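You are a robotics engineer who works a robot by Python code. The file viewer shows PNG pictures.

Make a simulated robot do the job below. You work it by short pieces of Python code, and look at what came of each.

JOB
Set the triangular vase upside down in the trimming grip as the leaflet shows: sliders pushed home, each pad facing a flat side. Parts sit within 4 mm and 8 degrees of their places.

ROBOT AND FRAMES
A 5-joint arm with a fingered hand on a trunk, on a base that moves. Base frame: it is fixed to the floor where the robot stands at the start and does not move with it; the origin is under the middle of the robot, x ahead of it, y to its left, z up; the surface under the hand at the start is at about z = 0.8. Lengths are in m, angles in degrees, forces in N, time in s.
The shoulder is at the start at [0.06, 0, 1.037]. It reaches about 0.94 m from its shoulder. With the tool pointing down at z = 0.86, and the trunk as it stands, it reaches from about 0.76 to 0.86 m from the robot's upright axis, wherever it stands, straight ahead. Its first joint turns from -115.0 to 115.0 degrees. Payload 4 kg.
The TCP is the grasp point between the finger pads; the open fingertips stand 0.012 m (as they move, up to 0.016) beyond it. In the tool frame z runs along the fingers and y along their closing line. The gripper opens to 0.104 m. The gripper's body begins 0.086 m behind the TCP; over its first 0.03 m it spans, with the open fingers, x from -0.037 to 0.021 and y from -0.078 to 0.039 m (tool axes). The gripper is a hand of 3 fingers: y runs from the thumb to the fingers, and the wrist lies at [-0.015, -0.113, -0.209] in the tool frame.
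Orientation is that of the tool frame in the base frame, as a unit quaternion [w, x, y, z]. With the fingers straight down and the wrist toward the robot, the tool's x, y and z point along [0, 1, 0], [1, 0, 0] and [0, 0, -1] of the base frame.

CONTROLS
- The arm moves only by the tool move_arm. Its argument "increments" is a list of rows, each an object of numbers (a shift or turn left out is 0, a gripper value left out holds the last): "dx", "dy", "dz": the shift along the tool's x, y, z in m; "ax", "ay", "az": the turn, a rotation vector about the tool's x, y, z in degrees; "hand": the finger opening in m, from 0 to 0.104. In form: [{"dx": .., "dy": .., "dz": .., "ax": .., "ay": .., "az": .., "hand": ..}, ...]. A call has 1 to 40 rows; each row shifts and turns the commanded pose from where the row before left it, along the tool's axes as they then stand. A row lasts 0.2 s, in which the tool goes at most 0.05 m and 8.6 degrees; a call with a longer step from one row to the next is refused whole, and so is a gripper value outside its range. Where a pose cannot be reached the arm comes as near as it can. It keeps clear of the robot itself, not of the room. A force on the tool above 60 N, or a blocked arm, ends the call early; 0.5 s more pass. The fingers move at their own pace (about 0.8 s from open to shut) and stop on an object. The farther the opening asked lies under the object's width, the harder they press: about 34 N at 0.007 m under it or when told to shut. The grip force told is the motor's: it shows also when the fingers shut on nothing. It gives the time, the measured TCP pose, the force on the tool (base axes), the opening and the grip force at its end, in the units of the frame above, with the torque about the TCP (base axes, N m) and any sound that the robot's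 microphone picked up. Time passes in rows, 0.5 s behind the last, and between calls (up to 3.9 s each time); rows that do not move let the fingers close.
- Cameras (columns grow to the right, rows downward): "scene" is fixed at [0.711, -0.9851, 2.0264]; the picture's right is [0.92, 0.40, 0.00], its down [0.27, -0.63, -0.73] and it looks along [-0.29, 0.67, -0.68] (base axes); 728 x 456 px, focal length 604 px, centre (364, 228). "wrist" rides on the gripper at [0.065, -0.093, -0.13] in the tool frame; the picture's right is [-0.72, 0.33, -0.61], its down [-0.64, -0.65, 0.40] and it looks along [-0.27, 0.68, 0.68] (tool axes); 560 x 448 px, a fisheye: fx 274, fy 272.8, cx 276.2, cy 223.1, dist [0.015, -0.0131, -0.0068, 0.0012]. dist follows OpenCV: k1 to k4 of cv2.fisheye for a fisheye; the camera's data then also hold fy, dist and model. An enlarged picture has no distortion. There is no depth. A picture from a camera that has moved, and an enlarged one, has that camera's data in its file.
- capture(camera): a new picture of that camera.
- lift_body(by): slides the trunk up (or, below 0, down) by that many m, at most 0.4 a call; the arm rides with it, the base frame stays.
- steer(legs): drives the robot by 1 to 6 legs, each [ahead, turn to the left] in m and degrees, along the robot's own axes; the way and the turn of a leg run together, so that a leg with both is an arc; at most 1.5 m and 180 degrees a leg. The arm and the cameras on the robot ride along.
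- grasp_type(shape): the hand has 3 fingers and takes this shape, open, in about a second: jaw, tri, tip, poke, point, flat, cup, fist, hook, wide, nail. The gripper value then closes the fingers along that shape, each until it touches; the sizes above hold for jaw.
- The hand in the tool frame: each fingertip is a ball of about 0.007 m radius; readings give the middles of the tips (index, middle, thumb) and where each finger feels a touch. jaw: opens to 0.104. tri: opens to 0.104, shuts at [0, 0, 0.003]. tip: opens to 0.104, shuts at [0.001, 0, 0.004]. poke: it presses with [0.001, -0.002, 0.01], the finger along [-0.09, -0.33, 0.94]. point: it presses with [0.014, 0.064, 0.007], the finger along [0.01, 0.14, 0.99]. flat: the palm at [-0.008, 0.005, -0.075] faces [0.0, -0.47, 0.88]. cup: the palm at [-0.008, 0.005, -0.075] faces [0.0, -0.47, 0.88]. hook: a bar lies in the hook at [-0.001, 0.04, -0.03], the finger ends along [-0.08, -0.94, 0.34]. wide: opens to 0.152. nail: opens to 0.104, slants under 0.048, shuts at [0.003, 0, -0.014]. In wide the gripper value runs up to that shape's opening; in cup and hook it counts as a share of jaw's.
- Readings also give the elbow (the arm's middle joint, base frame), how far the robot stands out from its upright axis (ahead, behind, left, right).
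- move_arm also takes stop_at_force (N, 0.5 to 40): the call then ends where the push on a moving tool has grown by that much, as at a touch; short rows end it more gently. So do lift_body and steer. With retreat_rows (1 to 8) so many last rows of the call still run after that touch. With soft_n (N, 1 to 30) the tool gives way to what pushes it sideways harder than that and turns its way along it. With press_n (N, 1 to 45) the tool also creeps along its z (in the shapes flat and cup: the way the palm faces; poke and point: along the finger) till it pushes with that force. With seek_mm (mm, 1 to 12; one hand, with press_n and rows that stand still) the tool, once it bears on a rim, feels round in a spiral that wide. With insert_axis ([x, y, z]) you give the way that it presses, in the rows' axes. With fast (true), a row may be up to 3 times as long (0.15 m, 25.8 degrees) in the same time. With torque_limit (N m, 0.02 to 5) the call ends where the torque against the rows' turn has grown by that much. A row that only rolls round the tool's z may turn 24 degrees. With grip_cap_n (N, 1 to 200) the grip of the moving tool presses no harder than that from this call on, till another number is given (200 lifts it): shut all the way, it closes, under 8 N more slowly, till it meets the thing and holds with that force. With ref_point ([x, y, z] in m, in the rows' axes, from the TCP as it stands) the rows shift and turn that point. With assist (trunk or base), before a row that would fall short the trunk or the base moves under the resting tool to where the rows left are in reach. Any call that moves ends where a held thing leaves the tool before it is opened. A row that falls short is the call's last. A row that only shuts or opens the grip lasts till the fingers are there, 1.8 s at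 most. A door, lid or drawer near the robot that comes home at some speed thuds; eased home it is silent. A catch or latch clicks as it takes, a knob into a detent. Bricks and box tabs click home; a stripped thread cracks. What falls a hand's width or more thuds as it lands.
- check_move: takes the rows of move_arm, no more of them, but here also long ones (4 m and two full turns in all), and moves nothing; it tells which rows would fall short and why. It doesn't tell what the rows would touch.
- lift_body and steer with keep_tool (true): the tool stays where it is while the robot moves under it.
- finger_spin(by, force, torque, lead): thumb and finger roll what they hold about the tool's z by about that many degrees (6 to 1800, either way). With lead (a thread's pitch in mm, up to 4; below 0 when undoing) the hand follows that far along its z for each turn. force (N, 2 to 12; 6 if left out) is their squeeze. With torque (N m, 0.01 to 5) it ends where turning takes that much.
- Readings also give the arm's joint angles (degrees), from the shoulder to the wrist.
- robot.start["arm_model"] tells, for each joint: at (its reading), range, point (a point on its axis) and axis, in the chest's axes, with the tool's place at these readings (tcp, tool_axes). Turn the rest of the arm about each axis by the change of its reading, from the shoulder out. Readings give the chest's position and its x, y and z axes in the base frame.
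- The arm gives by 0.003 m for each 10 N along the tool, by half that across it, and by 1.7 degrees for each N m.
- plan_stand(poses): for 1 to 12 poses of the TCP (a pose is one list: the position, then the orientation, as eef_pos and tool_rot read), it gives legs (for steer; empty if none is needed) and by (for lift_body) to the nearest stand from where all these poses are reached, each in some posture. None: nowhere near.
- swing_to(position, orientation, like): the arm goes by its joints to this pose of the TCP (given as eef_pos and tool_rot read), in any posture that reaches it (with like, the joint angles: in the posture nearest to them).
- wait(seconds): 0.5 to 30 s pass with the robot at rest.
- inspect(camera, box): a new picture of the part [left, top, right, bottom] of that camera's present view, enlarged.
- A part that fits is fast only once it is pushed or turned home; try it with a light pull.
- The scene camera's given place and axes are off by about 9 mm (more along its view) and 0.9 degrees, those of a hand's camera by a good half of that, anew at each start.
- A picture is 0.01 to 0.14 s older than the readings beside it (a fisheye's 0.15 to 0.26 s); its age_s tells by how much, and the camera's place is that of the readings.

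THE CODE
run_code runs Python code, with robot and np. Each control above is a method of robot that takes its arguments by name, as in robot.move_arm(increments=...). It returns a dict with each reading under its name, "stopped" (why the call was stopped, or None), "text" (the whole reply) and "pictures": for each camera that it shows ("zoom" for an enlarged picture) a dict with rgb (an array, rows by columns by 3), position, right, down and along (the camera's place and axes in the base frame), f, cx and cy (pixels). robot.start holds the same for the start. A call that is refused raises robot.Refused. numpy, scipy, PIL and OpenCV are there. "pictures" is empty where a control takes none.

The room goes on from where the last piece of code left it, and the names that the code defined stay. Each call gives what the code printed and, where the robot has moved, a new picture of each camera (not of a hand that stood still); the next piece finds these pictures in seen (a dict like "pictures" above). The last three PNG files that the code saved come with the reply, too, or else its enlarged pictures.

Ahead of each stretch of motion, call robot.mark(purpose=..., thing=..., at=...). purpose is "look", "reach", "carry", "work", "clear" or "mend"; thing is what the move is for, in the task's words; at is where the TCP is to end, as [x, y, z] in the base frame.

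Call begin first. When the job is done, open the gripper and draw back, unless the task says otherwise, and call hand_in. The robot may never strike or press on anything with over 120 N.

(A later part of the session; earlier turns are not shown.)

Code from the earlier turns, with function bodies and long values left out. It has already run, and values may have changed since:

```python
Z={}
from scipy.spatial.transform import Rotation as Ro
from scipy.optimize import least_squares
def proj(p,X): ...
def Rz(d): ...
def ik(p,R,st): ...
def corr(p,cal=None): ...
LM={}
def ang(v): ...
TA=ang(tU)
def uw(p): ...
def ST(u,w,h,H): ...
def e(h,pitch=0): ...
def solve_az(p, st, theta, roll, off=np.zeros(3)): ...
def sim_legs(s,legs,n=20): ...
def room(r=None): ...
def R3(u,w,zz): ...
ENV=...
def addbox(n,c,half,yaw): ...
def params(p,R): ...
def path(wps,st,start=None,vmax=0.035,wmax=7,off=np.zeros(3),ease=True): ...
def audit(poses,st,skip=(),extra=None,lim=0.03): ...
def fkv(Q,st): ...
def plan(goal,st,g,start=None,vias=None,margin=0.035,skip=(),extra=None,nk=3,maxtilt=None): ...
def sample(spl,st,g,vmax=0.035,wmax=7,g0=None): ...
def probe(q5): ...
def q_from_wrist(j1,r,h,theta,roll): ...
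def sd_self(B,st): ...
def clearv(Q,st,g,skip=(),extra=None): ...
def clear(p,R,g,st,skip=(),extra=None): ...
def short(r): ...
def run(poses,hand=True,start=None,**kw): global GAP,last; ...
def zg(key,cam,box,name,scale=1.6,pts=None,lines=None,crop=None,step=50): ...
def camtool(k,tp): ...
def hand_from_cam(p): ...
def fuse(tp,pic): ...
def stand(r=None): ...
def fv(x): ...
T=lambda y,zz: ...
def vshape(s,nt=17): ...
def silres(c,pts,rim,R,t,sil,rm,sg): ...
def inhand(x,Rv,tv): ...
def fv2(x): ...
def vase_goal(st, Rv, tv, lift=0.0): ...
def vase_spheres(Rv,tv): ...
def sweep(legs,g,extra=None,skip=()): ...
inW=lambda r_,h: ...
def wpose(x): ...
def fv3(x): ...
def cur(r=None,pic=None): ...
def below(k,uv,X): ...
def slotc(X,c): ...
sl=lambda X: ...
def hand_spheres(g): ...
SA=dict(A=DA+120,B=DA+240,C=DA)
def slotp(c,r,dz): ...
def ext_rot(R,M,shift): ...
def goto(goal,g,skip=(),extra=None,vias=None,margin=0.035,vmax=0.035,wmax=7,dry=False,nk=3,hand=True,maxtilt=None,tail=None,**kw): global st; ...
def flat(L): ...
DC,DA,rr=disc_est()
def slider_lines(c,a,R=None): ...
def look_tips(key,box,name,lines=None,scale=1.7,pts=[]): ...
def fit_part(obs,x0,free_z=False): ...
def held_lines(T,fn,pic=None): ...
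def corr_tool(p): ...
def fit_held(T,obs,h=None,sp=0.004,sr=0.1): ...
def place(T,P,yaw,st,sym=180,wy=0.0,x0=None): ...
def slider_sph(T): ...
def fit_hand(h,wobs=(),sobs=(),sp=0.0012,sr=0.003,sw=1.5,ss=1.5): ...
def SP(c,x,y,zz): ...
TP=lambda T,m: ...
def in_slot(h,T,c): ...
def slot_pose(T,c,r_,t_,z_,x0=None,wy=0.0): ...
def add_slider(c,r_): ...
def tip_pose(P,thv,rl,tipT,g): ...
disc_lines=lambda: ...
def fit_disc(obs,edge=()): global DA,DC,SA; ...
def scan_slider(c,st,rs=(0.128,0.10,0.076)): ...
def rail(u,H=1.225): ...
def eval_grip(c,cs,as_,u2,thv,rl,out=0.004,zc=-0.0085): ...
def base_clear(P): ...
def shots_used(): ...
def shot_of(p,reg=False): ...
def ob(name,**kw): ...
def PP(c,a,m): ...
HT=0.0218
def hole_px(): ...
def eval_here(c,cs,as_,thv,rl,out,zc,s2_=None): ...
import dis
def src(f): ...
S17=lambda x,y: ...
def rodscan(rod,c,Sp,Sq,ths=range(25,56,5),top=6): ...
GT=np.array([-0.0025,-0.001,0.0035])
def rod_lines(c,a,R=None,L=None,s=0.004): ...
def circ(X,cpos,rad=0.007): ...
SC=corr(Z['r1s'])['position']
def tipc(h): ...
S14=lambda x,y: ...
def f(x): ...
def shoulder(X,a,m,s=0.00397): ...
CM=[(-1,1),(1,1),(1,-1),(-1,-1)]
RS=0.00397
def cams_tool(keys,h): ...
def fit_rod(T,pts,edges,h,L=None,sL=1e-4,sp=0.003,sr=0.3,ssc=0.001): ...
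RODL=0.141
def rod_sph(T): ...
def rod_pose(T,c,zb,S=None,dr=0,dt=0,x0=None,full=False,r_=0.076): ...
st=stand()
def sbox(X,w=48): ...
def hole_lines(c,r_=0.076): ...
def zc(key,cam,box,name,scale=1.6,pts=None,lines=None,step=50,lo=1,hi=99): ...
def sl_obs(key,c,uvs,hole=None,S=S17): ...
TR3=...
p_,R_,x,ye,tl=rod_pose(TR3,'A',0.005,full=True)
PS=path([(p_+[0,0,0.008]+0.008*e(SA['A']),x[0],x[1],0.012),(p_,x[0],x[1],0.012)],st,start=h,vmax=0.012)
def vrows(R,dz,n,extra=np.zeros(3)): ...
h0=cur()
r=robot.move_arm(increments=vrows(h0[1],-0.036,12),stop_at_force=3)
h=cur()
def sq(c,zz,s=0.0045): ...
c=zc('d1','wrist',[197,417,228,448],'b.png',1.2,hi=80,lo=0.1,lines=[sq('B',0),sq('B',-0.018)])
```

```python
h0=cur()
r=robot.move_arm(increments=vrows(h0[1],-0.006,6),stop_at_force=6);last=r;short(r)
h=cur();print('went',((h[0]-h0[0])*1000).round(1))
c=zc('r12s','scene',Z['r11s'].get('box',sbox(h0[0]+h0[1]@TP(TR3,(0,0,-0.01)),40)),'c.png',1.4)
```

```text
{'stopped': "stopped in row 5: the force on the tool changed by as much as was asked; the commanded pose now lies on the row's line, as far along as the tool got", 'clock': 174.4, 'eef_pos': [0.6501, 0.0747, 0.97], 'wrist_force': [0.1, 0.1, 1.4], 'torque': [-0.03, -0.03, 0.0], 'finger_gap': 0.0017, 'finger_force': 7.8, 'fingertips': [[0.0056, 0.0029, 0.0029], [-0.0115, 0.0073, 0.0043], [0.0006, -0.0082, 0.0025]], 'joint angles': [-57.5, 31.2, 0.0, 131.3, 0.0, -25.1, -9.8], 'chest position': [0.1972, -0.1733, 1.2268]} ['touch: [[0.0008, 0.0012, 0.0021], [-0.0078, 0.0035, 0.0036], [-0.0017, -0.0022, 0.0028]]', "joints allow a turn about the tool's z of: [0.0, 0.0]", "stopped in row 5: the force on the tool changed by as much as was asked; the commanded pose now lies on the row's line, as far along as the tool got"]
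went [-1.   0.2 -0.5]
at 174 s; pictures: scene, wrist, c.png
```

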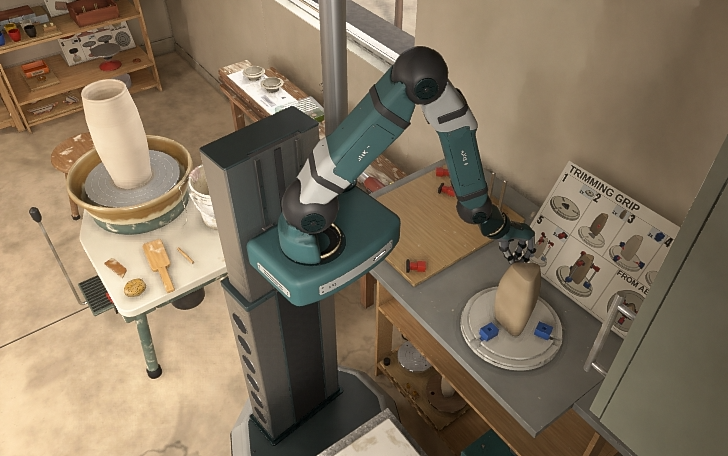

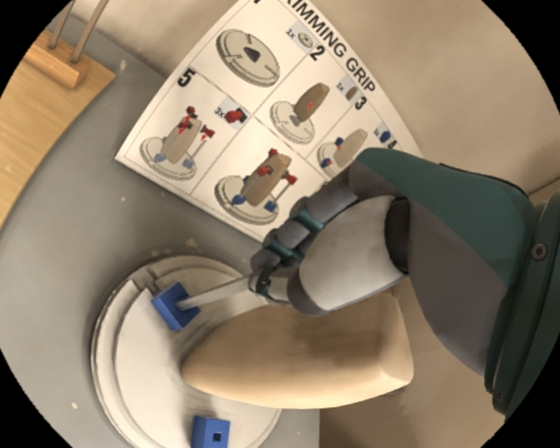

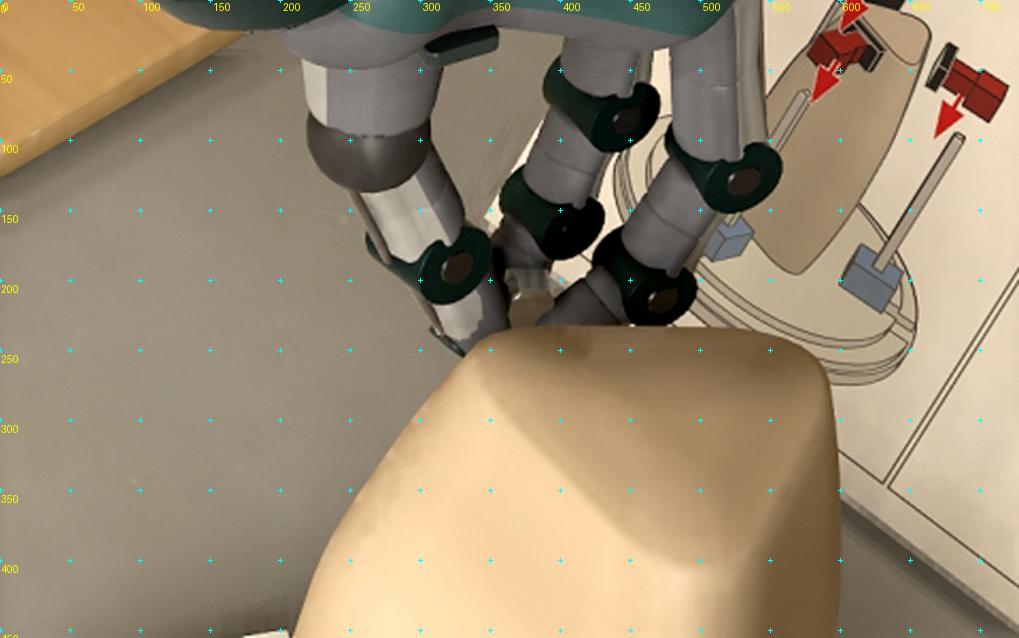

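```python
h=cur();Sp=hand_spheres(0.002)
c=zg('hm','scene',sbox(h[0]+[0,0,0.04],48),'a.png',1.4,lines=[circ(h[0]+h[1]@s_[:3],SC,s_[3]) for s_ in Sp[[0,3,6,9,10,13,16,19,20,23,26,29]]])
DEP=0.018
addbox('rodA',SP('A',0.076,0,HT-DEP+RODL/2),[.004,.004,RODL/2],SA['A'])
Pp=LM['rod3']+[0.0002,0.0009,-0.009];Pq=SP('C',0.076,0,HT-DEP+RODL-0.009)
for t_ in (28,32,37,42):
  for r_ in (8,11,14):
    R=solve_az(Pp,st,t_,r_,GT)[1];R2=solve_az(Pq,st,t_,r_,GT)[1]
    c1,q1,m1=clear(Pp-R@GT,R,0.036,st,skip=('rod3',));c2_,q2,m2=clear(Pq-R2@GT,R2,0.012,st)
    f=lambda d:{k:round(v,3) for k,v in d.items() if v<0.03}
    print(t_,r_,'cl pick %.1f place %.1f inc %.1f'%(ang(R[:,1])-TA,ang(R2[:,1])-TA,np.degrees(np.arcsin(R[2,1]))),round(m1),f(c1),round(m2),f(c2_))
print('now: closing line',ang(h[1][:,1])-TA,'rod normal 55.5')
```

```text
28 8 cl pick 85.0 place 43.3 inc -9.2 27 {} 39 {'vase': 0.019}
28 11 cl pick 82.4 place 40.7 inc -9.4 27 {} 38 {'vase': 0.019}
28 14 cl pick 79.8 place 38.1 inc -9.6 27 {} 38 {'vase': 0.019}
32 8 cl pick 85.0 place 43.3 inc -5.2 27 {} 35 {'vase': 0.017}
32 11 cl pick 82.5 place 40.7 inc -5.4 27 {} 35 {'vase': 0.017}
32 14 cl pick 79.9 place 38.2 inc -5.7 27 {} 35 {'vase': 0.017}
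37 8 cl pick 85.1 place 43.4 inc -0.3 27 {} 32 {'vase': 0.012}
37 11 cl pick 82.5 place 40.8 inc -0.5 27 {} 31 {'vase': 0.012}
37 14 cl pick 80.0 place 38.2 inc -0.8 27 {} 31 {'vase': 0.012}
42 8 cl pick 85.0 place 43.3 inc 4.7 27 {} 28 {'vase': 0.006}
42 11 cl pick 82.5 place 40.8 inc 4.4 27 {} 28 {'vase': 0.007}
42 14 cl pick 80.0 place 38.2 inc 4.1 27 {} 28 {'vase': 0.007}
now: closing line 71.97257918487651 rod normal 55.5
at 174 s; pictures: a.png
```

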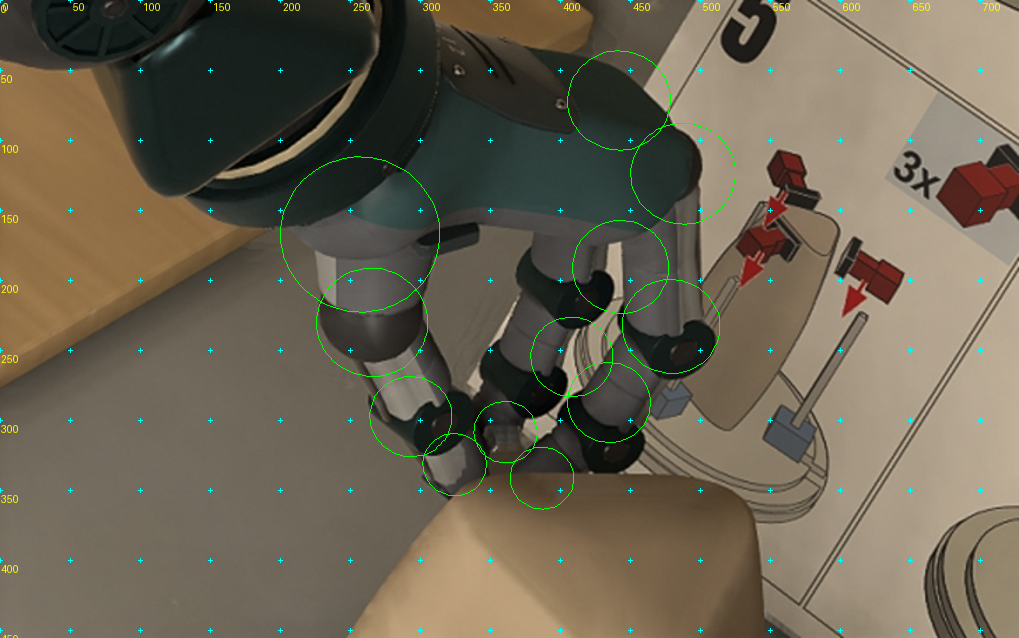

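```python
thv,rl=33,8
Pp=LM['rod3']+[0.0002,0.0009,-0.009];pg,Rg,_=tip_pose(Pp,thv,rl,GT,0.036)
robot.mark(purpose='clear',thing='square rod',at=[float(x) for x in h[0]+[0,0,0.04]])
r=robot.move_arm(increments=[dict(hand=0.03)]);last=r;short(r);GAP=0.03
h=cur();t0,r0=params(*h)
W=[(h[0]+[0,0,0.028],t0,r0,0.03),(h[0]+[0,0,0.045]+0.04*e(TA+140),t0-1,r0+3,0.03),(pg+[0,0,0.06]+0.04*e(TA-40),thv,rl-2,0.03),(pg+[0,0,0.04],thv,rl,0.03)]
PS=path(W,st,start=h,vmax=0.035);audit(PS,st,lim=0.03)
robot.mark(purpose='reach',thing='square rod',at=[float(x) for x in pg])
r=run(PS,hand=False,start=h)
h=cur()
c=zc('t1','wrist',[190,240,284,334],'a.png',1.7)
print((proj(c,LM['rod3'][None])*1.7).round())
c=zg('t1s','scene',sbox(LM['rod3']+[0,0,0.02],32),'b.png',1.4,lines=tipc(h)+rod_lines(LM['rod3'],TA)[:1])
c=zg('t1a','scene',sbox(SP('A',0.076,0,0.14),32),'c.png',1.4,lines=rod_lines(SP('A',0.076,0,HT-DEP+RODL),SA['A'])[:1])
```

```text
{'stopped': None, 'clock': 175.6, 'eef_pos': [0.6513, 0.0746, 0.9697], 'wrist_force': [-0.1, 0.1, -0.3], 'torque': [0.02, 0.0, -0.03], 'finger_gap': 0.0317, 'finger_force': 0.1, 'fingertips': [[0.0053, 0.0226, 0.004], [-0.0115, 0.0221, 0.004], [0.0017, -0.0224, 0.0017]], 'joint angles': [-57.5, 31.3, 0.0, 131.3, 0.0, -25.1, -9.8], 'chest position': [0.1974, -0.1732, 1.2268]} ['mean force: [0.06, 0.17, 0.87]', "joints allow a turn about the tool's z of: [0.0, 0.0]"]
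13 rows; joint margin 15.6 (1, array([-58.,  26., 131., -20.,  -9.])) near: {'rod3': (0.0288, 12), 'rodA': (0.0109, 0)}
{'stopped': None, 'clock': 178.7, 'eef_pos': [0.5545, 0.3808, 0.9905], 'wrist_force': [-0.3, 1.3, 0.0], 'torque': [-0.04, -0.02, 0.0], 'finger_gap': 0.0324, 'finger_force': 0.1, 'fingertips': [[0.0053, 0.0226, 0.004], [-0.0115, 0.0221, 0.004], [0.0017, -0.0224, 0.0017]], 'joint angles': [-85.0, 46.8, 0.0, 87.8, 0.0, 12.7, 8.5], 'chest position': [0.1974, -0.1731, 1.2268]} ["joints allow a turn about the tool's z of: [0.0, 0.0]"]
pos err mm [ 0.5  0.3 -0.7] rot err [-0.17  0.34 -0.34]
[[577. 459.]]
at 179 s; pictures: scene, wrist, a.png, b.png, c.png
```

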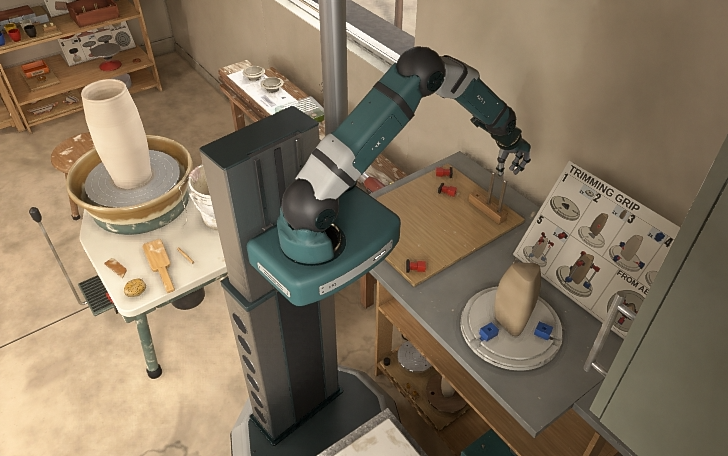

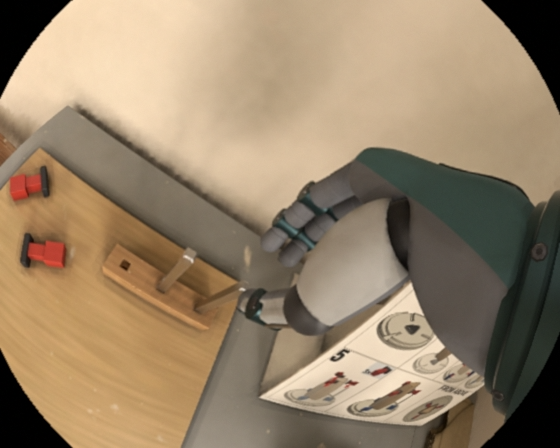

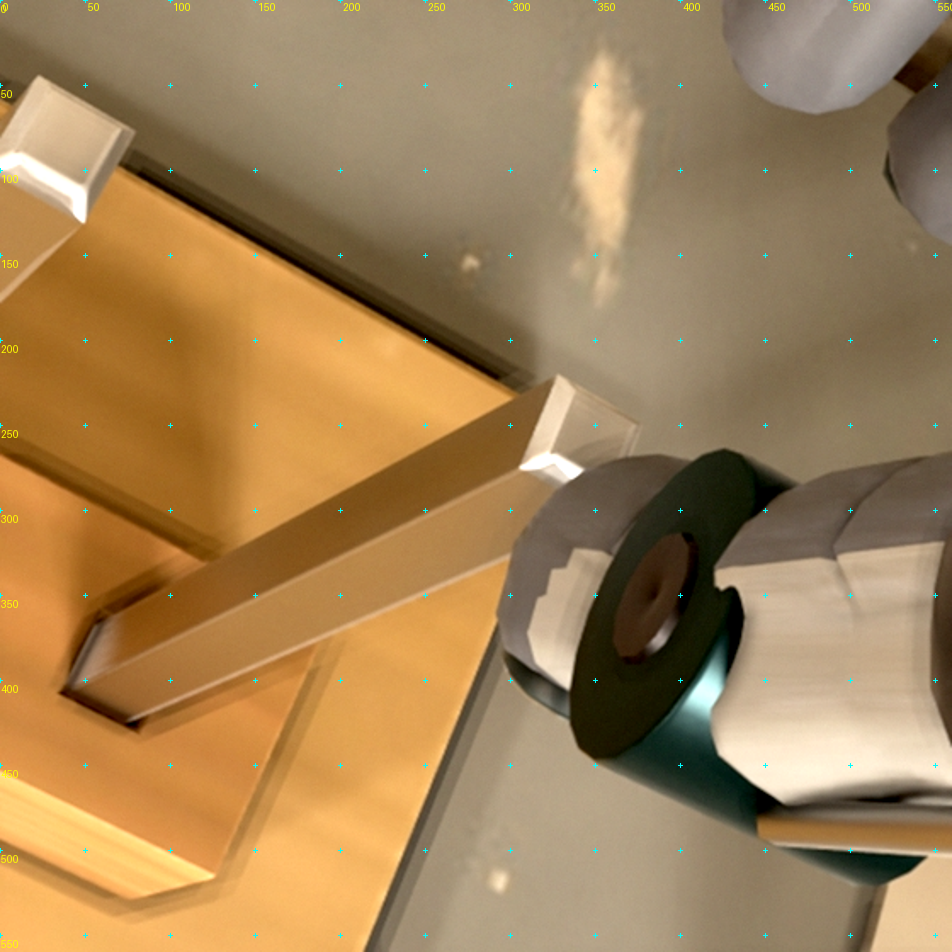

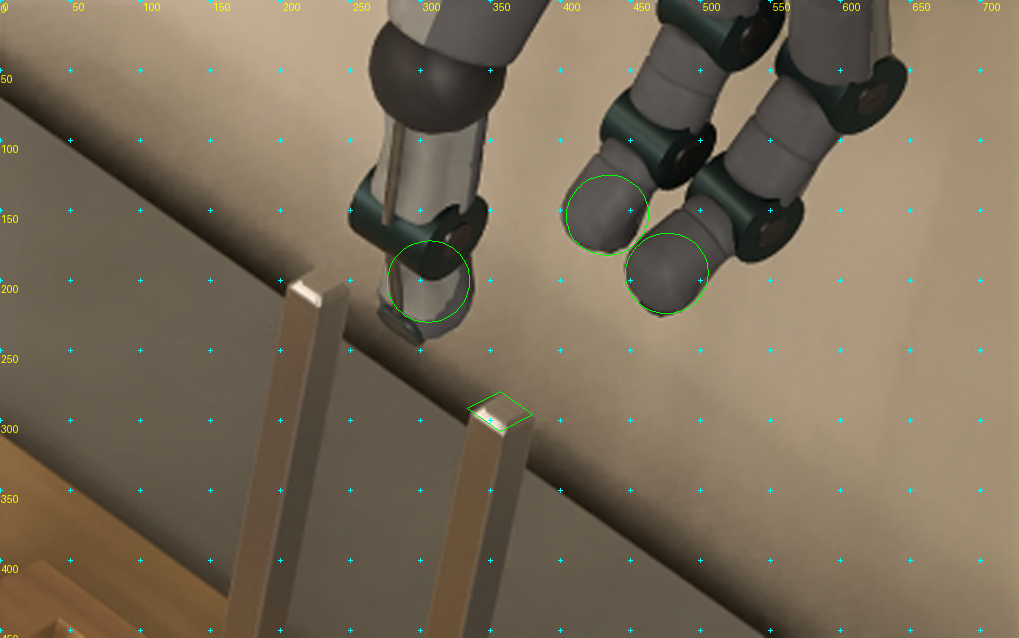

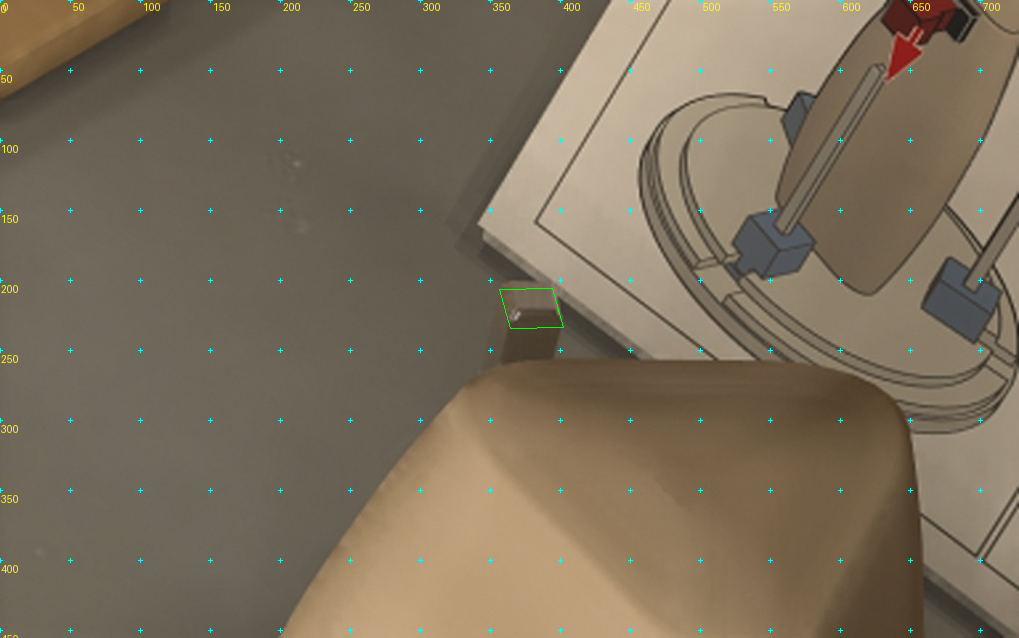

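```python
def fit_top(h,X0,a0,wk,corners,sk,suv,tips):
    CT=corr_tool(Z[wk]);CS=corr(Z[sk]);TIPS=np.array(last['fingertips'])
    def f(x):
        p=h[0]+x[:3];R=Ro.from_rotvec(x[3:6]).as_matrix()@h[1];X=x[6:9];a=x[9];o=[]
        for m,uv in zip(CM,corners):
            if uv is not None: o+=[(proj(CT,((X+Rz(a)@[m[0]*RS,m[1]*RS,0]-p)@R)[None])[0]-S17(*uv))/1.5]
        o+=[(proj(CS,X[None])[0]-S14(*suv))/1.2]
        for t,uv in zip(TIPS,tips):
            if uv is not None: o+=[(proj(CS,(p+R@t)[None])[0]-S14(*uv))/3]
        return np.concatenate(o+[x[:3]/0.0012,x[3:6]/0.003,[(X[2]-X0[2])/0.0007]])
    s=least_squares(f,np.r_[np.zeros(6),X0,a0],x_scale=[.001]*3+[.003]*3+[.001]*3+[1])
    print('hand',(s.x[:3]*1000).round(1),'top',s.x[6:9],((s.x[6:9]-X0)*1000).round(1),'room yaw',round(s.x[9]-TA,1),f(s.x).round(1))
    return (h[0]+s.x[:3],Ro.from_rotvec(s.x[3:6]).as_matrix()@h[1]),s.x[6:9].copy(),s.x[9]
hr,X3,a3=fit_top(h,LM['rod3']-[0,0,0.0011],TA,'t1',[(558,374),(640,425),None,(519,470)],'t1s',(502,414),[(604,213),(665,274),None])
LM['rod3']=X3+[0,0,0.0011]
GT2=np.array([-0.0025,-0.0003,0.0035])
pg,Rg,_=tip_pose(LM['rod3']-[0,0,0.010],thv,rl,GT2,0.03);print(ang(Rg[:,1])-TA)
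PS=path([(pg,thv,rl,0.03)],st,start=hr,vmax=0.016)
r=run(PS,hand=False,start=hr)
c=look_tips('t2',[205,205,325,325],'a.png',lines=rod_lines(LM['rod3'],a3))
h=cur()
c=zg('t2s','scene',sbox(LM['rod3'],32),'b.png',1.4,lines=tipc(h))
```

```text
hand [-0.5  0.  -0.3] top [0.5571 0.3781 0.957 ] [0.5 0.6 0.1] room yaw 0.8 [-0.6  0.7  0.7 -0.2 -0.3 -0.5  0.3 -0.  -0.1  0.4 -0.5 -0.2 -0.4  0.  -0.2 -0.   0.  -0.   0.2]
85.01162305843427
{'stopped': None, 'clock': 180.1, 'eef_pos': [0.5555, 0.381, 0.9523], 'wrist_force': [0.0, 0.9, -0.8], 'torque': [0.0, -0.01, 0.01], 'finger_gap': 0.0324, 'finger_force': 0.1, 'fingertips': [[0.0053, 0.0226, 0.004], [-0.0115, 0.0221, 0.004], [0.0017, -0.0224, 0.0017]], 'joint angles': [-84.9, 51.1, 0.0, 87.5, 0.0, 8.2, 8.3], 'chest position': [0.1975, -0.173, 1.2268]} ["joints allow a turn about the tool's z of: [0.0, 0.0]"]
pos err mm [1.6 0.6 0.5] rot err [ 0.2   0.02 -0.14]
at 180 s; pictures: scene, wrist, a.png, b.png
```

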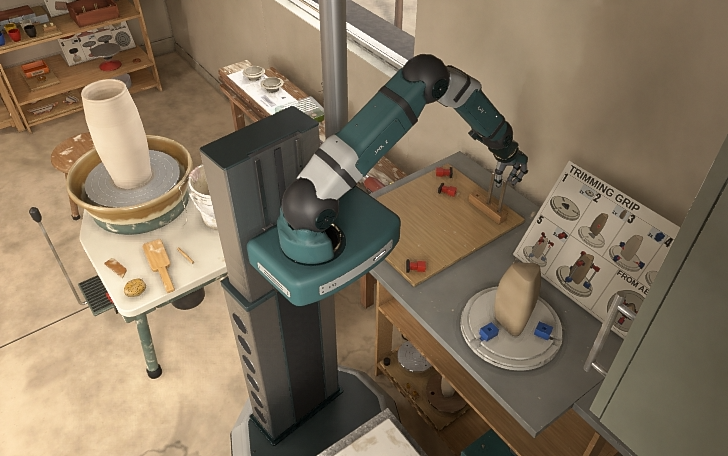

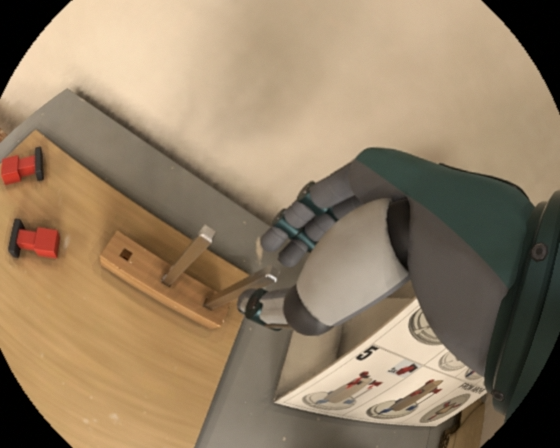

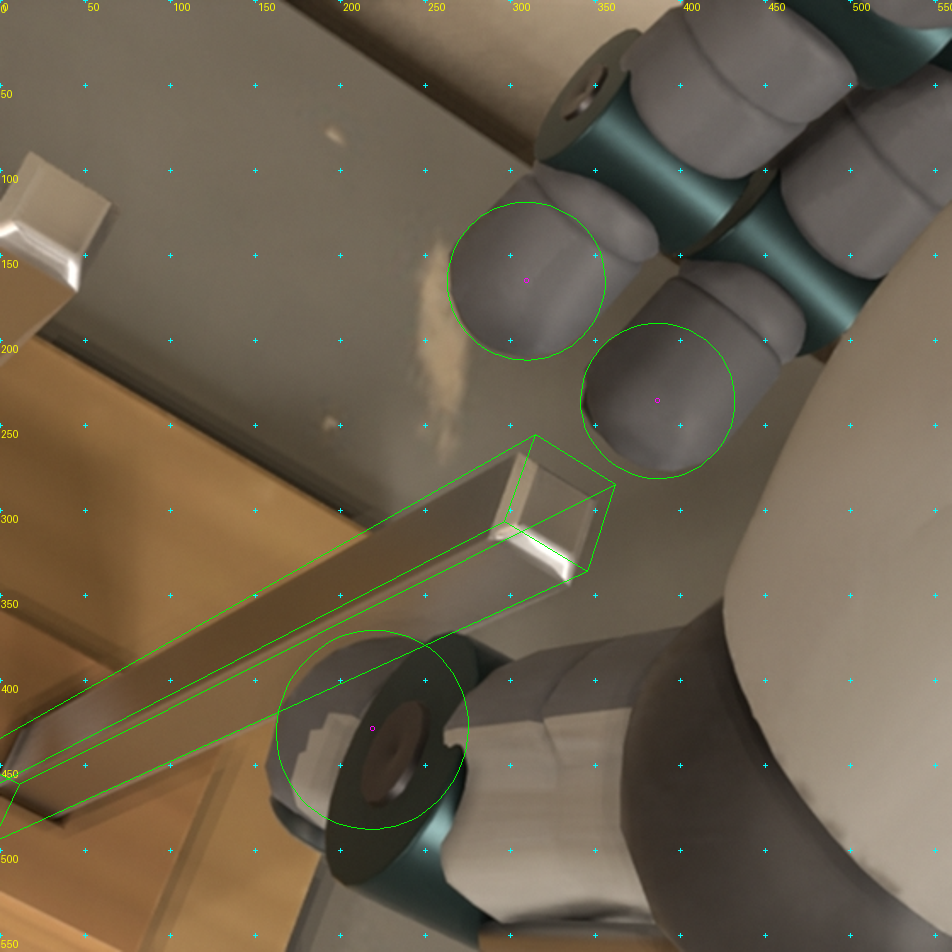

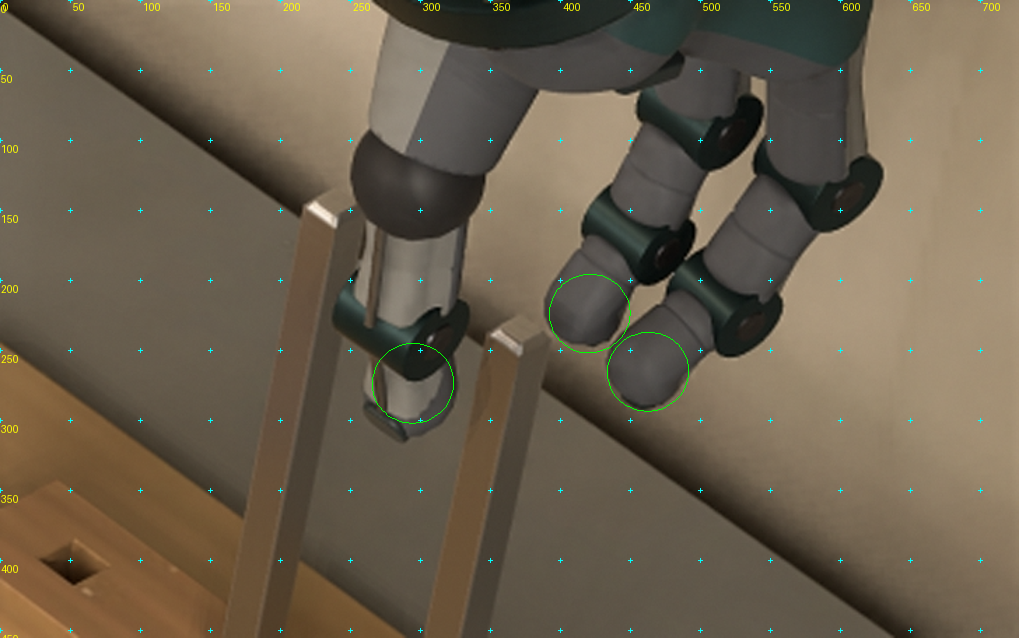

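```python
h=fit_hand(cur(),[('t2',shoulder(X3,a3,m),S17(*uv)) for m,uv in zip(CM,[(518,452),(599,501),(571,585),(487,539)])],[('t2s',t,S14(*uv)) for t,uv in zip(last['fingertips'],[(586,309),(648,368)])],ss=3)
d=h[1].T@(X3-h[0]);ax=h[1].T@[0,0,-1];at=d+ax*(0.0035-d[2])/ax[2];print((d*1000).round(1),'at tip level',(at*1000).round(1))
```

```text
hand corr mm [-0.2  0.5  0.3] deg [ 0.01  0.01 -0.  ] res [ 0. -0. -1. -0. -1.  1.  1. -1.  1.  0. -0. -0.]
[-1.4 -2.5 -4.4] at tip level [-2.1 -1.9  3.5]
at 180 s; pictures: none, as the robot has not moved
```

```python
r=robot.move_arm(increments=[dict(dx=0.0002,dy=-0.0012),dict(hand=0.0)],grip_cap_n=7.5);last=r;short(r);GAP=0.0
assert 'touch' in r['text'] and r['finger_gap']>0.0005
h=cur();TR=(h[1].T@(LM['rod3']-h[0]),h[1].T@Rz(a3))
robot.mark(purpose='carry',thing='square rod',at=[float(x) for x in SP('C',0.076,0,HT+0.118)])
t0,r0=params(*h)
PS=path([(h[0]+[0,0,0.065],t0,r0,0.0)],st,start=h,vmax=0.014)
r=run(PS,hand=False,start=h,grip_cap_n=11)
del ENV['rod3']
h=cur()
c=zc('t3','wrist',[175,245,269,339],'a.png',1.7)
c=zc('t3s','scene',sbox(h[0]+h[1]@TP(TR,(0,0,-0.066)),44),'b.png',1.4)
```

```text
{'stopped': None, 'clock': 182.3, 'eef_pos': [0.5534, 0.3799, 0.9512], 'wrist_force': [-0.3, -0.6, 0.0], 'torque': [0.03, -0.01, 0.03], 'finger_gap': 0.0054, 'finger_force': 6.1, 'fingertips': [[0.0065, 0.0017, 0.0014], [-0.0104, 0.0073, 0.0027], [0.0, -0.0094, 0.0016]], 'joint angles': [-85.0, 51.0, 0.0, 87.8, 0.0, 8.1, 7.9], 'chest position': [0.1974, -0.173, 1.2268]} ['touch: [[0.0008, 0.0019, 0.001], [-0.0072, 0.0048, 0.0043], [-0.0003, -0.0043, 0.0012]]', "joints allow a turn about the tool's z of: [0.0, 0.0]"]
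{'stopped': None, 'clock': 184.0, 'eef_pos': [0.5533, 0.3793, 1.0172], 'wrist_force': [0.6, -0.4, -0.2], 'torque': [0.03, 0.02, 0.02], 'finger_gap': 0.003, 'finger_force': 11.3, 'fingertips': [[0.0052, 0.0012, 0.0034], [-0.0108, 0.0066, 0.003], [0.0014, -0.0076, 0.0014]], 'joint angles': [-85.0, 43.8, 0.0, 88.7, 0.0, 14.4, 7.9], 'chest position': [0.1974, -0.1731, 1.2268]} ['touch: [[0.0007, -0.0014, 0.0032], [-0.0075, 0.002, 0.0029], [-0.001, -0.0046, 0.0018]]', "joints allow a turn about the tool's z of: [0.0, 0.0]"]
pos err mm [ 0.6 -1.1  0.1] rot err [0.   0.05 0.1 ]
at 184 s; pictures: scene, wrist, a.png, b.png
```

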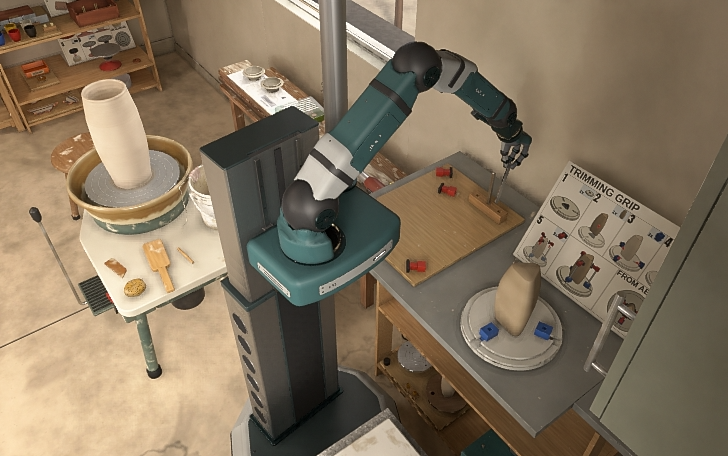

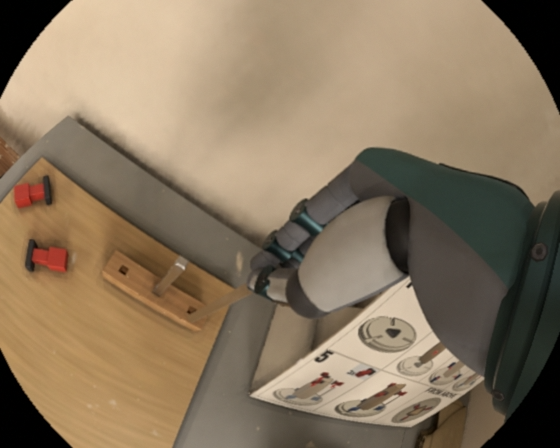

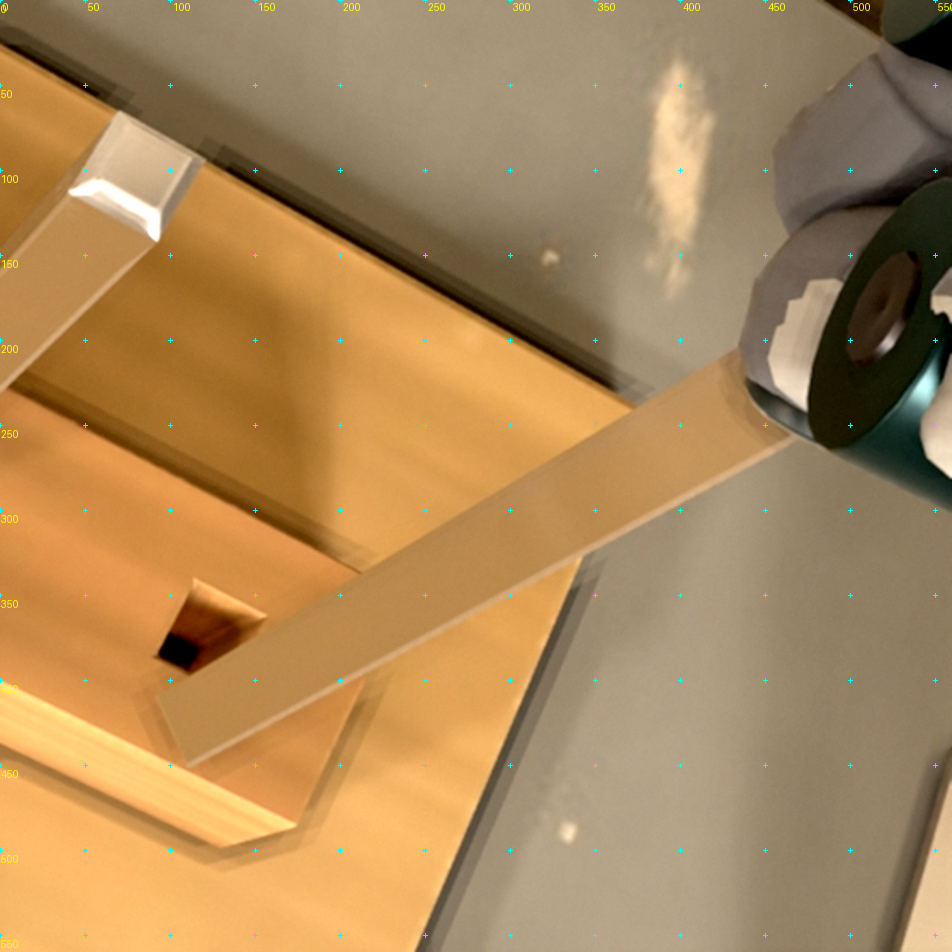

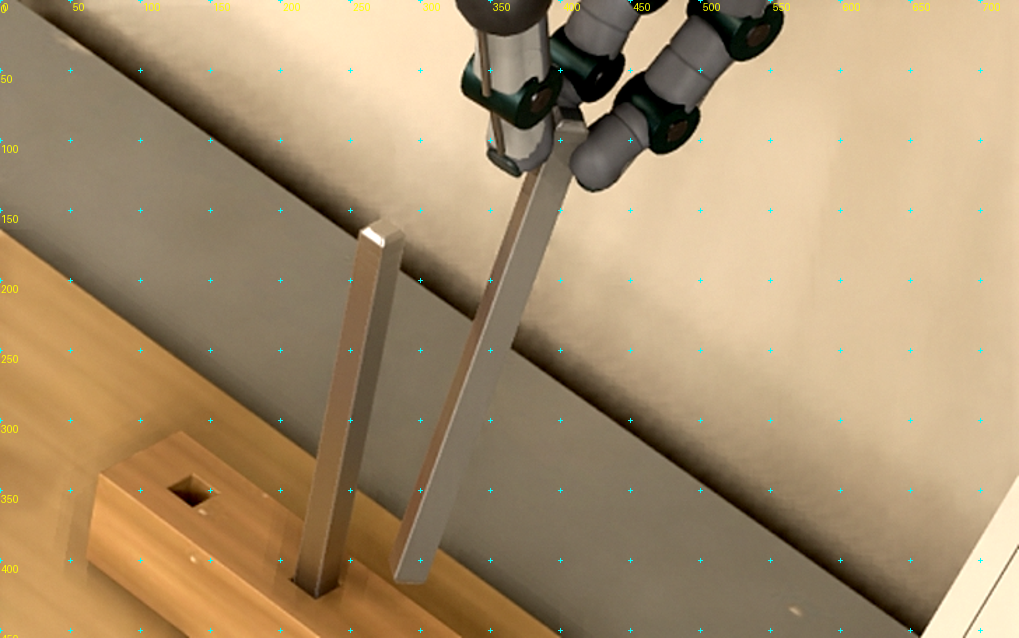

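```python
RODL=0.1405
h=fit_hand(cur(),[('t3',shoulder(LM['rod2']+[0.0003,0.0007,-.0011],TA,m),S17(*uv)) for m,uv in zip(CM,[(120,110),(206,159),(158,241),(70,193)])])
TR1=fit_rod((TR[0],TR[1]@Rz(-28)),[('t3',(-1,-1,'b'),S17(156,698)),('t3',(1,-1,'b'),S17(187,767)),
  ('t3s',(-1,-1,'b'),S14(391,560)),('t3s',(1,-1,'b'),S14(395,583)),('t3s',(1,1,'b'),S14(426,582)),('t3s',(1,-1,'t'),S14(558,130)),('t3s',(1,1,'t'),S14(588,128))],
  [('t3',(-1,-1),S17(362,573)),('t3',(-1,-1),S17(635,408)),('t3',(-1,-1),S17(738,349)),('t3',(1,-1),S17(585,557)),('t3',(1,-1),S17(795,439)),
   ('t3s',(-1,-1),S14(476,315)),('t3s',(1,1),S14(511,347))],h,sL=0.001)
print(TR1[0])
for b in (-0.06,-0.03,0,0.03,0.06,0.09):
    S=ST(*sim_legs(room(),[[b,0]],2)[-1],1.225);p_,R_,x,ye,tl=rod_pose(TR1,'C',-DEP,S,full=True);cl,q,m=clear(p_,R_,0.008,S)
    print(b,round(ye,1),x.round(1),round(m),{k:round(v,3) for k,v in cl.items() if v<0.04})
```

```text
hand corr mm [-0.6  0.7 -0. ] deg [ 0.01  0.02 -0.03] res [ 1.  0.  0.  1. -1. -0. -0. -1.]
shift mm [-1.7  0.9  1.4] sd [0.44 0.63 1.29 0.27 0.14 2.44 0.93 0.75 0.92 0.72] res [-1. -0.  1.  0. -1.  0.  0. -2.  0.  1. -1. -2.  1.  2.  0.  1. -1. -1.  1.  0.  0.] scene off [-0.4  0.4 -0.1] L 0.1408
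room yaw -34.2 tilt [5.83 4.82]
[-0.0042  0.0007 -0.0049]
Traceback (most recent call last):
  File "code142", line 9, in <module>
    S=ST(*sim_legs(room(),[[b,0]],2)[-1],1.225);p_,R_,x,ye,tl=rod_pose(TR1,'C',-DEP,S,full=True);cl,q,m=clear(p_,R_,0.008,S)
                                                                                                        ~~~~~^^^^^^^^^^^^^^^
  File "code30", line 12, in clear
    q,oop,m=ik(p,R,st)
            ~~^^^^^^^^
  File "code9", line 21, in ik
    q=np.zeros(7);q[0]=-np.degrees(ph);q[1]=at[1]+a1-a1_0;q[3]=at[3]+(a2-a1)-(a2_0-a1_0);q[5]=at[5]+(a3-a2)-(a3_0-a2_0);q[6]=at[6]
                                                               ~~^^^
IndexError: index 3 is out of bounds for axis 0 with size 3
at 184 s; pictures: none, as the robot has not moved
```

```python
at=np.array(robot.start['arm_model']['at'])
print(ik(*cur(),stand())[0].round(1),last['joint angles'])
import types
def gnames(co):
    s=set(i.argval for i in dis.get_instructions(co) if i.opname=='LOAD_GLOBAL')
    for k in co.co_consts:
        if isinstance(k,types.CodeType): s|=gnames(k)
    return s
G=globals();used=set()
for n,fn in list(G.items())+list(ENV.items()):
    if isinstance(fn,types.FunctionType) and fn.__globals__ is G and n!='f': used|=gnames(fn.__code__)
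print(sorted(n for n in used if n in G and not callable(G[n]) and not isinstance(G[n],types.ModuleType)))
for b in (-0.06,-0.03,0,0.03,0.06,0.09):
    S=ST(*sim_legs(room(),[[b,0]],2)[-1],1.225);p_,R_,x,ye,tl=rod_pose(TR1,'C',-DEP,S,full=True);cl,q,m=clear(p_,R_,0.008,S)
    print(b,round(ye,1),x.round(1),round(m),{k:round(v,3) for k,v in cl.items() if v<0.04})
```

```text
[-84.8  44.1   0.   88.6   0.   14.2   7.7] [-85.0, 43.8, 0.0, 88.7, 0.0, 14.4, 7.9]
['AX', 'AXN', 'A_T', 'BZ', 'CAL', 'CC', 'CM', 'CNOM', 'CO', 'COL', 'CR', 'DA', 'DC', 'EB', 'ENV', 'FOOT', 'GAP', 'GT', 'HT', 'JI', 'L1', 'L2', 'LM', 'L_', 'OBS', 'PT', 'RNG', 'RODL', 'RS', 'Rv', 'Rv0', 'Rw0', 'S0', 'SA', 'SC', 'SH', 'SHOT', 'SLC', 'T0R', 'T0p', 'TA', 'TIPM', 'TOBS', 'VH', 'VIEWS0', 'VX', 'W_', 'W_T', 'Z', '_cnt', 'a1', 'a1_0', 'a2_0', 'a3_0', 'at', 'c1', 'cw0', 'foot_s9', 'h7', 'hc', 'last', 'rim_4', 'rim_s', 'rim_s7', 'rim_w', 'robot', 'sil_4', 'sil_5', 'sil_7', 'sil_9', 'sil_m9', 'sil_s', 'sil_s7', 'sil_s9', 'sil_w', 'st', 'th', 'tv', 'tv0', 'tw0']
-0.06 -11.9 [40.3  3.7] 38 {'vase': 0.006}
-0.03 -10.0 [40.3  3.7] 34 {'vase': 0.006}
0 -7.9 [40.3  3.7] 29 {'vase': 0.006}
0.03 -5.6 [40.3  3.7] 25 {'vase': 0.007}
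0.06 -3.2 [40.3  3.7] 21 {'vase': 0.007}
0.09 -0.5 [40.3  3.7] 17 {'vase': 0.008}
at 184 s; pictures: none, as the robot has not moved
```

```python
sweep([[0.088,0]],0.008,extra=rod_sph(TR1))
S=ST(*sim_legs(room(),[[0.088,0]],2)[-1],1.2268)
for u_ in (0.35,0.4,0.45,0.55,0.65,0.7):
    print(u_,[round(float(ENV['leaf'](R3(u_,w_,z_)[None])[0]),3) for w_,z_ in [(0.47,0.87),(0.5,0.87),(0.55,0.87),(0.6,0.87),(0.55,1.0),(0.6,1.0)]])
```

```text
end [ 0.346 -0.037  6.613] {'shelf': 0.014, 'counter': 0.031, 'wleg': 0.373, 'wtable': 0.384, 'table': 0.092, 'ctop': 0.1} {'board': 0.067, 'leaf': 0.022, 'rack': 0.046, 'rod2': 0.035}
0.35 [0.117, 0.095, 0.066, 0.058, 0.113, 0.078]
0.4 [0.101, 0.075, 0.033, 0.008, 0.098, 0.055]
0.45 [0.102, 0.076, 0.033, 0.002, 0.099, 0.056]
0.55 [0.104, 0.078, 0.035, -0.0, 0.101, 0.058]
0.65 [0.106, 0.08, 0.037, -0.002, 0.104, 0.061]
0.7 [0.107, 0.081, 0.038, -0.003, 0.105, 0.062]
at 184 s; pictures: none, as the robot has not moved
```

```python
h=cur();GAP=0.008
p_,R_,x,ye,tl=place(TR1,R3(0.41,0.475,DC[2]+HT+0.022+RODL),0,st,sym=90)
PS=path([(h[0]+0.04*e(TA-65)+[0,0,0.002],36,6,0.008),(p_,x[0],x[1],0.008)],st,start=h,vmax=0.03)
audit(PS,st,extra=rod_sph(TR1),lim=0.045)
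r=run(PS,hand=False,start=h,grip_cap_n=8.5)
sweep([[0.088,0]],0.008,extra=rod_sph(TR1));h=cur()
c=zc('t4','wrist',[165,245,259,339],'a.png',1.7)
c=zc('t4s','scene',sbox(h[0]+h[1]@TP(TR1,(0,0,-0.066)),48),'b.png',1.4)
```

```text
9 rows; joint margin 24.0 (8, array([-72.,  29., 123., -12.,   4.])) near: {'rod2': (0.0408, 0)}
{'stopped': None, 'clock': 186.7, 'eef_pos': [0.5905, 0.204, 1.009], 'wrist_force': [-0.7, -0.4, -0.6], 'torque': [0.0, -0.01, 0.0], 'finger_gap': 0.0012, 'finger_force': 8.7, 'fingertips': [[0.0054, 0.0021, 0.0028], [-0.0108, 0.0066, 0.003], [-0.0004, -0.0084, 0.0024]], 'joint angles': [-72.2, 28.5, 0.0, 123.0, 0.0, -11.9, 4.1], 'chest position': [0.1974, -0.1731, 1.2268]} ['touch: [[0.0013, -0.0018, 0.0031], [-0.0085, 0.002, 0.0024], [-0.0018, -0.0038, 0.002]]', "joints allow a turn about the tool's z of: [0.0, 0.0]"]
pos err mm [0.3 1.8 0.2] rot err [0.14 0.15 0.05]
end [ 0.346 -0.037  6.613] {'shelf': 0.014, 'counter': 0.031, 'wleg': 0.373, 'wtable': 0.384, 'table': 0.092, 'ctop': 0.1} {'table': 0.074, 'disc': 0.063, 'slA': 0.071, 'rodA': 0.079}
at 187 s; pictures: scene, wrist, a.png, b.png
```

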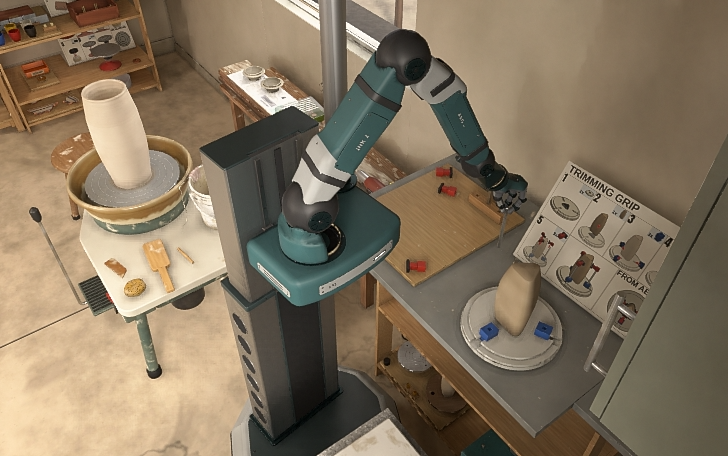

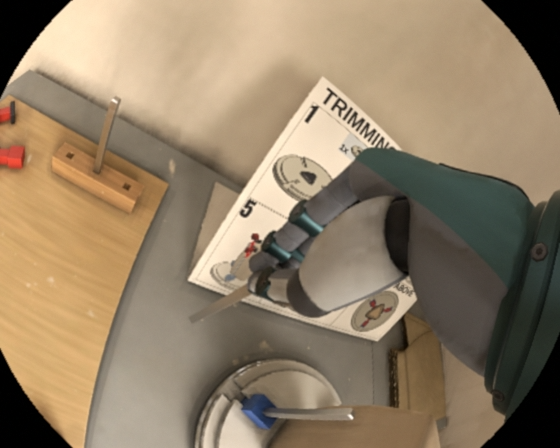

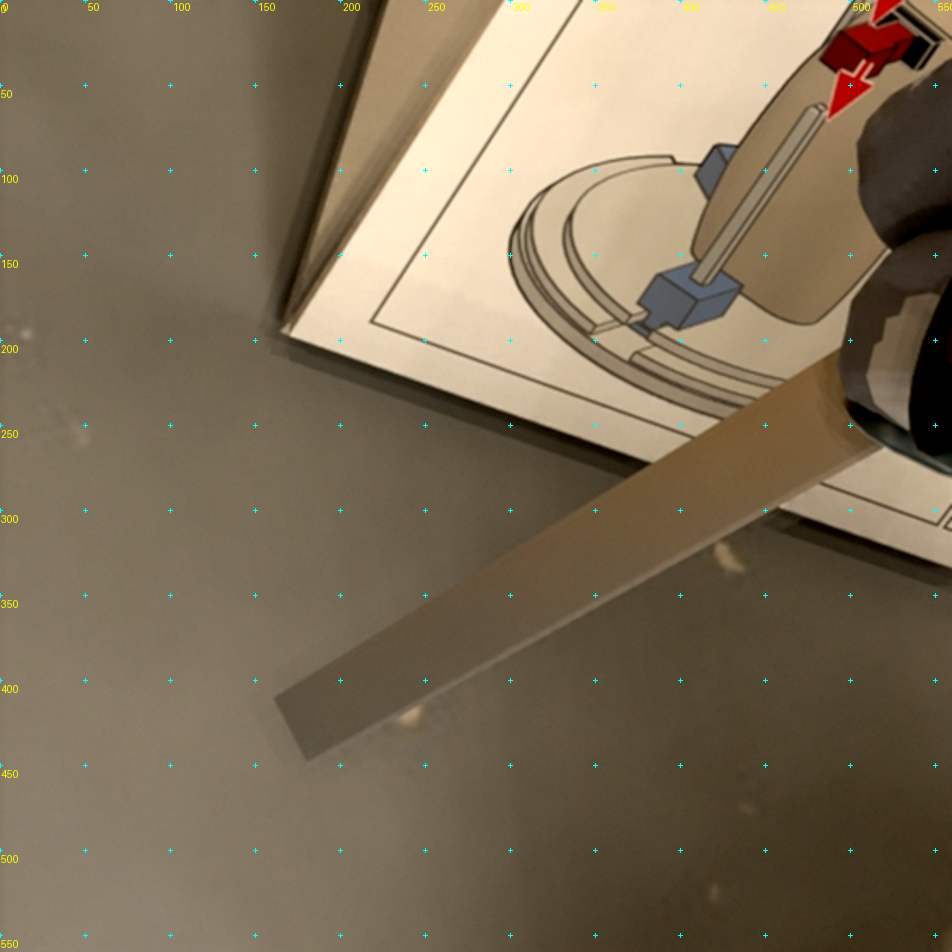

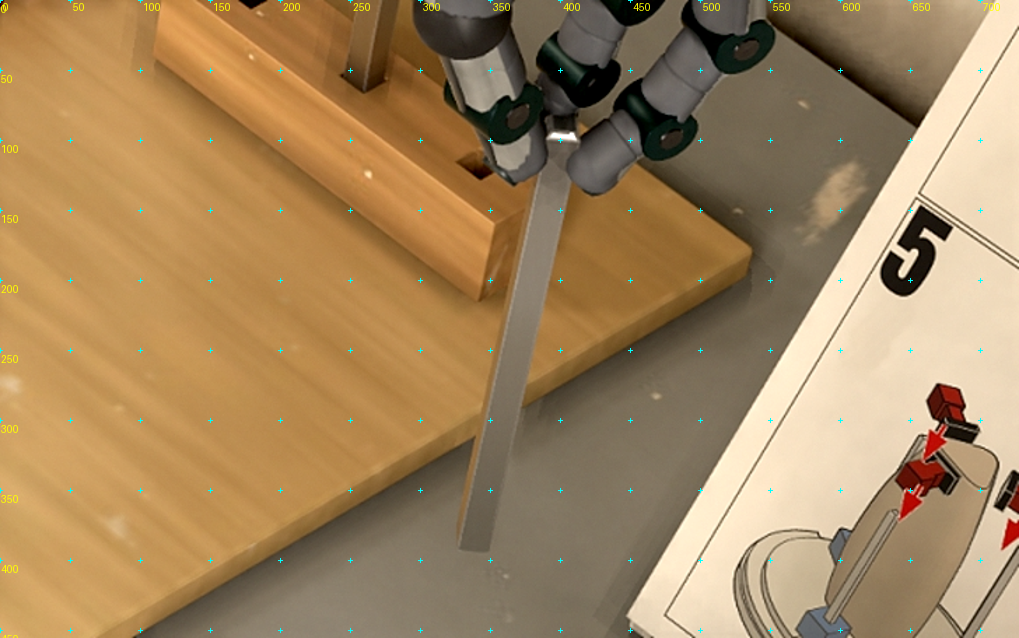

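```python
TR2=fit_rod(TR1,[('t4',(-1,-1,'b'),S17(274,697)),('t4',(1,-1,'b'),S17(307,762)),
  ('t4s',(1,-1,'b'),S14(458,548)),('t4s',(1,1,'b'),S14(489,551)),('t4s',(1,-1,'t'),S14(547,139)),('t4s',(1,1,'t'),S14(579,141))],
  [('t4',(-1,-1),S17(652,463)),('t4',(-1,-1),S17(838,349)),('t4',(1,-1),S17(780,508)),('t4',(1,-1),S17(885,447)),
   ('t4s',(1,1),S14(523,400)),('t4s',(-1,-1),S14(482,400)),('t4s',(1,-1),S14(490,400))],h,sL=0.0005,sr=0.1)
print(TR2[0])
for b in (0,0.03,0.06,0.09):
    S=ST(*sim_legs(room(),[[b,0]],2)[-1],1.225);p_,R_,x,ye,tl=rod_pose(TR2,'C',-DEP,S,full=True);cl,q,m=clear(p_,R_,0.008,S)
    print(b,round(ye,1),x.round(1),round(m),{k:round(v,3) for k,v in cl.items() if v<0.04})
```

```text
shift mm [-0.1 -0.3 -0.7] sd [0.43 0.58 1.18 0.22 0.2  2.29 0.94 0.56 0.94 0.42] res [-1. -1.  1.  1. -0.  0.  0. -0. -1. -0.  1.  0.  0.  0. -2.  0. -0.  1. -0.] scene off [ 0.2 -0.6  0.1] L 0.1404
room yaw -42.3 tilt [-0.28  0.15]
[-0.0043  0.0004 -0.0056]
0 -6.9 [40.2  4.5] 29 {'vase': 0.007}
0.03 -4.6 [40.2  4.5] 25 {'vase': 0.007}
0.06 -2.1 [40.2  4.5] 21 {'vase': 0.008}
0.09 0.5 [40.2  4.5] 18 {'vase': 0.008}
at 187 s; pictures: none, as the robot has not moved
```

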